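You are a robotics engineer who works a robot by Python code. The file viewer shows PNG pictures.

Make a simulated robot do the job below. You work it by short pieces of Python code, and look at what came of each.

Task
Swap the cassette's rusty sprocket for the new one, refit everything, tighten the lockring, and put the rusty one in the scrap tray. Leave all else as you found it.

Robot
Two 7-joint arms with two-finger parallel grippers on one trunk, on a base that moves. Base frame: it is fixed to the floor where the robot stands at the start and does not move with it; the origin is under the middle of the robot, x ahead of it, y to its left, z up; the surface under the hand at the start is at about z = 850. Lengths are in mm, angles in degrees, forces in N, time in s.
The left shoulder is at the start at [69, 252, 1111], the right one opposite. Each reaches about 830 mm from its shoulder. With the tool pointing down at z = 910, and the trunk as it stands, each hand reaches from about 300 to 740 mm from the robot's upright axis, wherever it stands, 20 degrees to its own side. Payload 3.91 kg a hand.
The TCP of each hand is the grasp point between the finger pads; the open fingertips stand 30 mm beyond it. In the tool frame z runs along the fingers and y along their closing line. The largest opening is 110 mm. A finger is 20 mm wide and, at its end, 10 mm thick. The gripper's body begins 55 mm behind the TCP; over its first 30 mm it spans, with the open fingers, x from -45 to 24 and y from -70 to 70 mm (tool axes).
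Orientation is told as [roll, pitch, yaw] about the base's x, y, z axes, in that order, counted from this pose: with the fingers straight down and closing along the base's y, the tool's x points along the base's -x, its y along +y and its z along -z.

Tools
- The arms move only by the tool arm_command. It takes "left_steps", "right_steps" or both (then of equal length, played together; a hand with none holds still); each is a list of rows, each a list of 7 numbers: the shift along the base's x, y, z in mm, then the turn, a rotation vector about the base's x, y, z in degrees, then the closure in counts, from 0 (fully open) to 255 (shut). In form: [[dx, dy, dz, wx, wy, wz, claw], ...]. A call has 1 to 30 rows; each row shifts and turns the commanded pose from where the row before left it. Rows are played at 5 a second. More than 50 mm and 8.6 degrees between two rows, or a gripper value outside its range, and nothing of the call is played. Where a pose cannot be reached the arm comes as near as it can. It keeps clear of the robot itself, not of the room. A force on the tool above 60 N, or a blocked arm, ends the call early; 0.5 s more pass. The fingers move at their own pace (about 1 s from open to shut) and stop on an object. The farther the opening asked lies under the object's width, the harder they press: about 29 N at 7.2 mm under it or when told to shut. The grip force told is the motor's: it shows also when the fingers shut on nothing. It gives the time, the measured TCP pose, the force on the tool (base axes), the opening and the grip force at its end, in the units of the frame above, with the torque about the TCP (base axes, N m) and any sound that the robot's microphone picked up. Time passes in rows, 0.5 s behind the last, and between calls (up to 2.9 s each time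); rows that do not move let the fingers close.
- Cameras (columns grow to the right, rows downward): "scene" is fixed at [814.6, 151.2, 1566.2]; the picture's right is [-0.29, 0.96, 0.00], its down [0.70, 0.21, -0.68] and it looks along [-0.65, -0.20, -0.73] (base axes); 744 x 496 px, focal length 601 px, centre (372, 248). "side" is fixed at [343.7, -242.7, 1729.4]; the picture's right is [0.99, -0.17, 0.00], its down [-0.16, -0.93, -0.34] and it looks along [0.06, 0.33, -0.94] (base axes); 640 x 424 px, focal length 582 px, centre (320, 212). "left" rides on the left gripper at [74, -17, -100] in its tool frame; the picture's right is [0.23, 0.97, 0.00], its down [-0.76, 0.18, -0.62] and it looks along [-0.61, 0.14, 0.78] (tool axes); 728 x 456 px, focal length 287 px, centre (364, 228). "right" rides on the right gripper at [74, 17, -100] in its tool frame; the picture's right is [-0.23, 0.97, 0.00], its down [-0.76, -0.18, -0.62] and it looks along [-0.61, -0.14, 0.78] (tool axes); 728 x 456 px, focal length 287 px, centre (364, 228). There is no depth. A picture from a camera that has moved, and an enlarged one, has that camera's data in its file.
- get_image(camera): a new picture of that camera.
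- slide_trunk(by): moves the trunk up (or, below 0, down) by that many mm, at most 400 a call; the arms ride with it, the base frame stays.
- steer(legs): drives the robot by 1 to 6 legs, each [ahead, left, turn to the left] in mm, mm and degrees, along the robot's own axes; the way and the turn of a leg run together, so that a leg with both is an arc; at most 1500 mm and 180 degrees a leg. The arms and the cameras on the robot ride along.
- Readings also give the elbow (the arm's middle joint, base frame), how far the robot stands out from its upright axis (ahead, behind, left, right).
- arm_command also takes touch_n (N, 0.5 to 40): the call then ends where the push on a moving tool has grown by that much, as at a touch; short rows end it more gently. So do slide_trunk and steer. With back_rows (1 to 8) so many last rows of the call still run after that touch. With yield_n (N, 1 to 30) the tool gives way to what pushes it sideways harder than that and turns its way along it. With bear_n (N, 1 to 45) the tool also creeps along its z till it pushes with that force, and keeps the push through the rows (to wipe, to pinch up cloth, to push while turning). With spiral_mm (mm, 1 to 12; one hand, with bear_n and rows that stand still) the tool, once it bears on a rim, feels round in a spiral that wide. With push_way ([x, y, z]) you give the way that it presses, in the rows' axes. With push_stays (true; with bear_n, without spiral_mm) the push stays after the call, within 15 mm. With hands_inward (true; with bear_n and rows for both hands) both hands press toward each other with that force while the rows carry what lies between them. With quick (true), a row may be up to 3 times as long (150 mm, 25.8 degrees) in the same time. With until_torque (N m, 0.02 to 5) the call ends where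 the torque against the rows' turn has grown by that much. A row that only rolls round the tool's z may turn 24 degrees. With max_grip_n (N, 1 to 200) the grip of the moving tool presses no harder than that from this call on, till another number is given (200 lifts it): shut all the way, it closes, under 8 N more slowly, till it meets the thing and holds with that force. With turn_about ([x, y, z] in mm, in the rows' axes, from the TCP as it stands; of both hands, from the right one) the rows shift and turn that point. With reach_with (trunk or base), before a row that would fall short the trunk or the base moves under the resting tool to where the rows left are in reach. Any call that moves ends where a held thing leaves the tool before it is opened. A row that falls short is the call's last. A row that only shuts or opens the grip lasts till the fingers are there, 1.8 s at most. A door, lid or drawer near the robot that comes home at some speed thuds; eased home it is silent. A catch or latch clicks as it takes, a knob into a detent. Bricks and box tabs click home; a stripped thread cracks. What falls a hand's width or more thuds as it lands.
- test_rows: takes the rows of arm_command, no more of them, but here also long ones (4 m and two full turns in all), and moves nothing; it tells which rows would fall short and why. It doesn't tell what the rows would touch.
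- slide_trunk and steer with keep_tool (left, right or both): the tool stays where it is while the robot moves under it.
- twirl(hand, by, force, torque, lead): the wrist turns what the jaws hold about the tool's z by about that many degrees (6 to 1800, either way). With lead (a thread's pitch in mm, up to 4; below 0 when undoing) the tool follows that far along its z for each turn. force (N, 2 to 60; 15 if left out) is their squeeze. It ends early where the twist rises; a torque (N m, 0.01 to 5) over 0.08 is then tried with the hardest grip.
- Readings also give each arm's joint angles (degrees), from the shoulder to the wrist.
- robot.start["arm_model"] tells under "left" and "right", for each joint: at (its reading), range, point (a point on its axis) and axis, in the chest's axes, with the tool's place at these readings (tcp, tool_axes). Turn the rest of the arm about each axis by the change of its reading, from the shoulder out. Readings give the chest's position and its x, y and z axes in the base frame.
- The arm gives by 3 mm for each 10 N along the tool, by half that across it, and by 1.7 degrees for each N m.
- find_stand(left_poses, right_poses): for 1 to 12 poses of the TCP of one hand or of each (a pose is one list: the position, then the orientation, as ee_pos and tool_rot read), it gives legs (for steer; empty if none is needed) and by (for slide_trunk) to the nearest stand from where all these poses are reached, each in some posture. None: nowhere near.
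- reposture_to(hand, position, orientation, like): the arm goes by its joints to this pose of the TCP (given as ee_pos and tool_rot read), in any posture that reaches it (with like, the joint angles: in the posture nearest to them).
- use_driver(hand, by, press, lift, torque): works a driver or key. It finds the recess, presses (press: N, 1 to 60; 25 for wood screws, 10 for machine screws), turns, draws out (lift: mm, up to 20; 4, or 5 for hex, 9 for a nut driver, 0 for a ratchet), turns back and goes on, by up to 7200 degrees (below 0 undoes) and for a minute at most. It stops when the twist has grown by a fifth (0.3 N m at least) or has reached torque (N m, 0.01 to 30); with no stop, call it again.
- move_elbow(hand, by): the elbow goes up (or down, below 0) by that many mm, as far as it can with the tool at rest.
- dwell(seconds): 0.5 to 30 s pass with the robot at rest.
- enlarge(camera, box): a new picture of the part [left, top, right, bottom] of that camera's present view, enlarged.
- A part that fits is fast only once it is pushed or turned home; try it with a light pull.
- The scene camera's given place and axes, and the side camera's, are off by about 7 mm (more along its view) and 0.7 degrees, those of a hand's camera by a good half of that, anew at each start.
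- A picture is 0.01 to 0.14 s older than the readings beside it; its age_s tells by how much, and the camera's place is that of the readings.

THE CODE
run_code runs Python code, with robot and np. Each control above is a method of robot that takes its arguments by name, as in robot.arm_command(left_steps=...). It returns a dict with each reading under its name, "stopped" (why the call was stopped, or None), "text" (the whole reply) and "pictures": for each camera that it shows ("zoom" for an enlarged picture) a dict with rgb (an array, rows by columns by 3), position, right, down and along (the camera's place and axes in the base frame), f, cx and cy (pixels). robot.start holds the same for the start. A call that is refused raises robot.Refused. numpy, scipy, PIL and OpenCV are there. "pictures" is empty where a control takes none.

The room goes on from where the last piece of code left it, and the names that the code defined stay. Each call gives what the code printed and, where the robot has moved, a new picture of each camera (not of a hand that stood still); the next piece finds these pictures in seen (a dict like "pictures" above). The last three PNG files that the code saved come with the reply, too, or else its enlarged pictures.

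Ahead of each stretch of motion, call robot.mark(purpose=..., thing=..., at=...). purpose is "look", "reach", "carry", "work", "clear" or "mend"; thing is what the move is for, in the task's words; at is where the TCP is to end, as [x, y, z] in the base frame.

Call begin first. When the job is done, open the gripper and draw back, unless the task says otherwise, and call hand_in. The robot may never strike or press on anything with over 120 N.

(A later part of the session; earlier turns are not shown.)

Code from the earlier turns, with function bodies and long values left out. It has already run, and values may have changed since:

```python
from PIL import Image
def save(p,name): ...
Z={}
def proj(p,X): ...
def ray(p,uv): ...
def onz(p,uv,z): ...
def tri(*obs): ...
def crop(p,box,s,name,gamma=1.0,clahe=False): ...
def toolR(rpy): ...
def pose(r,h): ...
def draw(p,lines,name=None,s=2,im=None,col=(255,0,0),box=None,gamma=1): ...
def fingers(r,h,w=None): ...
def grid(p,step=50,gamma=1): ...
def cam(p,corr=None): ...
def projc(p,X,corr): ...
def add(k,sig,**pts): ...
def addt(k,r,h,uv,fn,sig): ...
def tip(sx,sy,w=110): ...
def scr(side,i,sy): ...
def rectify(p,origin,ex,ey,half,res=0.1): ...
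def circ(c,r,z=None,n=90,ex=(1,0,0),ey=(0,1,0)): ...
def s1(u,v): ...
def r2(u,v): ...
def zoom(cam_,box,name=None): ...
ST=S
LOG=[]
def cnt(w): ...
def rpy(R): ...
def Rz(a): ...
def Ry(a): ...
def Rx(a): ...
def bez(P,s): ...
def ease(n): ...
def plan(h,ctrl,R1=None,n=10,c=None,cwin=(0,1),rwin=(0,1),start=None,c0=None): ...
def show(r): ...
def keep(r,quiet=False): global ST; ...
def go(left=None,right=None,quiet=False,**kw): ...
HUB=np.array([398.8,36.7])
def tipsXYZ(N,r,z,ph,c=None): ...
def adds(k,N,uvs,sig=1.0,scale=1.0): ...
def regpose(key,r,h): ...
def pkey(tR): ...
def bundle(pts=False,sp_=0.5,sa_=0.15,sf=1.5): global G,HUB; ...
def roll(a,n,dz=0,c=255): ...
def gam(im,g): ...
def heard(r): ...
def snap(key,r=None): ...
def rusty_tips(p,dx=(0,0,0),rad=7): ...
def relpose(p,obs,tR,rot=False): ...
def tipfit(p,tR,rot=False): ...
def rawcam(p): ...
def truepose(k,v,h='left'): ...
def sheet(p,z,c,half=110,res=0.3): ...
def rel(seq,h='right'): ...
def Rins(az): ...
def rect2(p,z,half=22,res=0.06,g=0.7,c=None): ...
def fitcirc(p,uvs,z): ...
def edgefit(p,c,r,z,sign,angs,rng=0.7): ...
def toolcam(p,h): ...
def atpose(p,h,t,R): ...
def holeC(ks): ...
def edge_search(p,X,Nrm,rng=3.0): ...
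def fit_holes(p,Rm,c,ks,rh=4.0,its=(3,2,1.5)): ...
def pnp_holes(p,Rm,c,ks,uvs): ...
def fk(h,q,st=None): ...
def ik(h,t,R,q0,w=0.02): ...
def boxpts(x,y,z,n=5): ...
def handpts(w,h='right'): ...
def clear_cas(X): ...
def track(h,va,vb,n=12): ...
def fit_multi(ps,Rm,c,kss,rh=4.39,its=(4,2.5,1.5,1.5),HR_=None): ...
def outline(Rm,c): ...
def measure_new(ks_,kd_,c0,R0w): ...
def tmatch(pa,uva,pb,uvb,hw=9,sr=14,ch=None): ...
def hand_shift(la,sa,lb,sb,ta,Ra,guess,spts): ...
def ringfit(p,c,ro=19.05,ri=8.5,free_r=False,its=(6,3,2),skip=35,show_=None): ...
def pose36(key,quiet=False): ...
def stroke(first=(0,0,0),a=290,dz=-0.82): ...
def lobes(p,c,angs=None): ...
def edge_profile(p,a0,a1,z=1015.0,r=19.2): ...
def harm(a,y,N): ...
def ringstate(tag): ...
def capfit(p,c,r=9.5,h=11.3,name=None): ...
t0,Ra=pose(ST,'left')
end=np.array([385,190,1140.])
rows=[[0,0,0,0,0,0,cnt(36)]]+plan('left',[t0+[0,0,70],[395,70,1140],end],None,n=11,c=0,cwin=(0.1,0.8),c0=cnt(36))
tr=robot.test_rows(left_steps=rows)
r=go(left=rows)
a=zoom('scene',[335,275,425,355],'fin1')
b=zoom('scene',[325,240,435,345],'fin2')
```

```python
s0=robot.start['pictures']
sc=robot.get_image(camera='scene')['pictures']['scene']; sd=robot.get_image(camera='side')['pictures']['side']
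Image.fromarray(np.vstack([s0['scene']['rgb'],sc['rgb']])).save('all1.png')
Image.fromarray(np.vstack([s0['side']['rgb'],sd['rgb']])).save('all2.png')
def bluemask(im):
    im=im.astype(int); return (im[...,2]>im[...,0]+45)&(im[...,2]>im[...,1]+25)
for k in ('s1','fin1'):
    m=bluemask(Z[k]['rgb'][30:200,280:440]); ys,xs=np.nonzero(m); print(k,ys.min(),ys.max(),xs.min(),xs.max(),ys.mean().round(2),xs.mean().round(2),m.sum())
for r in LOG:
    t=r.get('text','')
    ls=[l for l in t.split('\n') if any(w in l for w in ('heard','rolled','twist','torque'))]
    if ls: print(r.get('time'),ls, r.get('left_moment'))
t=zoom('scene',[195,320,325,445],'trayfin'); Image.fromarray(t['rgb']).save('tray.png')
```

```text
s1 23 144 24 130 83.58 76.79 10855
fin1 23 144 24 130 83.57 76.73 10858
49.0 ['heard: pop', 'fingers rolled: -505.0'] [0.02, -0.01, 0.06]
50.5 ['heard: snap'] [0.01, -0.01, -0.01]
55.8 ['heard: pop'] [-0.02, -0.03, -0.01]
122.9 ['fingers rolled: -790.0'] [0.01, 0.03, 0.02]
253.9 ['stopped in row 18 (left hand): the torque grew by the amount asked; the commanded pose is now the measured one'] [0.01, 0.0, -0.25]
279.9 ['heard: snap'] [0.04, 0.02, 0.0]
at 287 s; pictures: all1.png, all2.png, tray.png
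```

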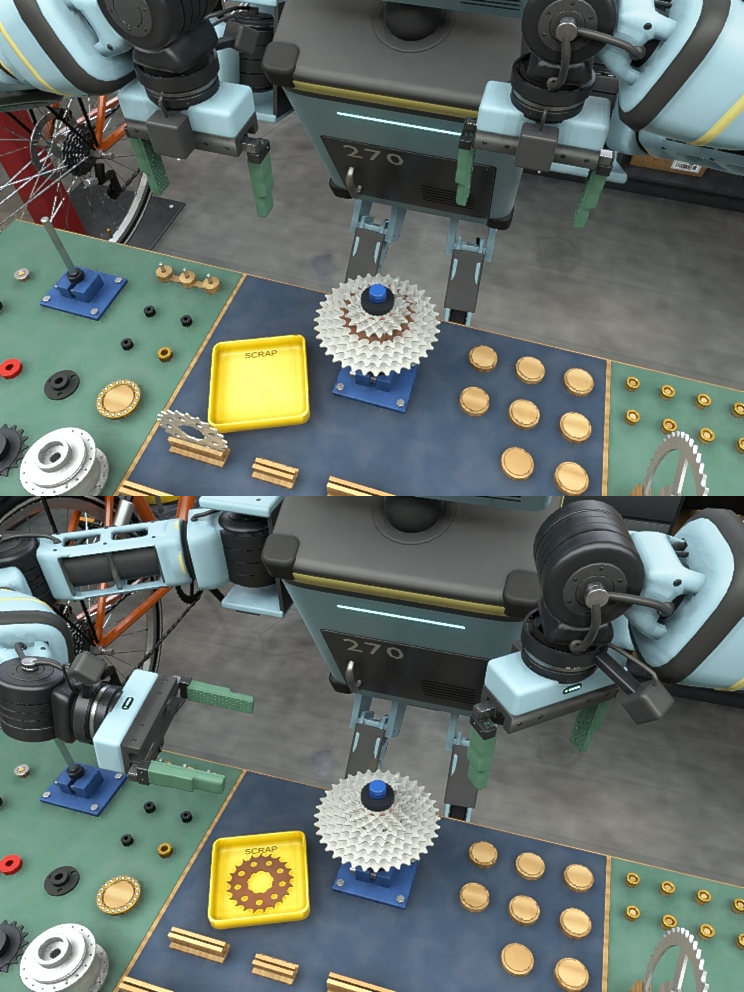

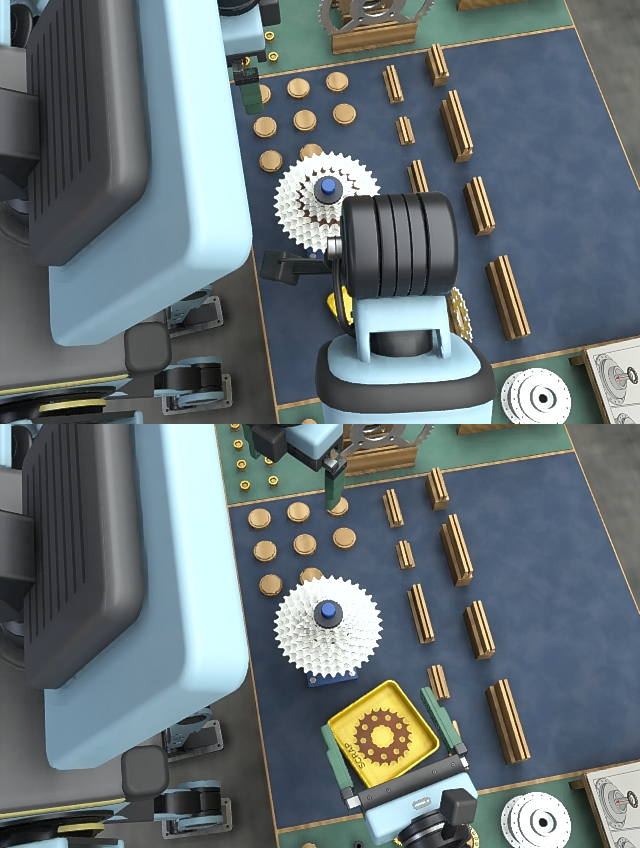

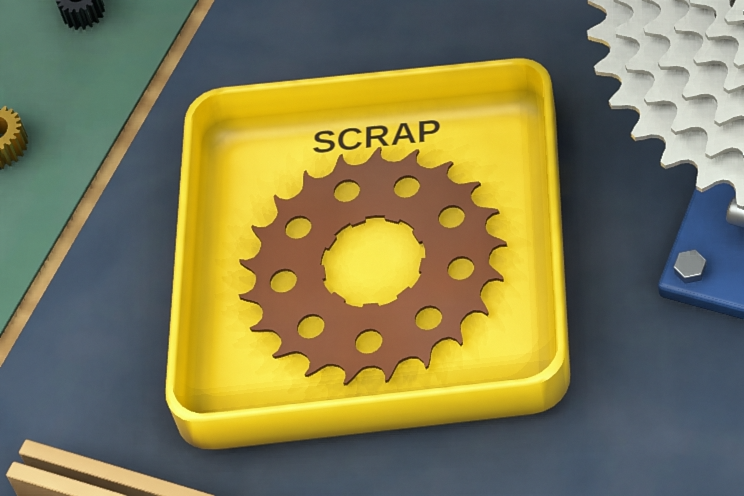

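Request:
hand_in()

```text
Handed in.
```

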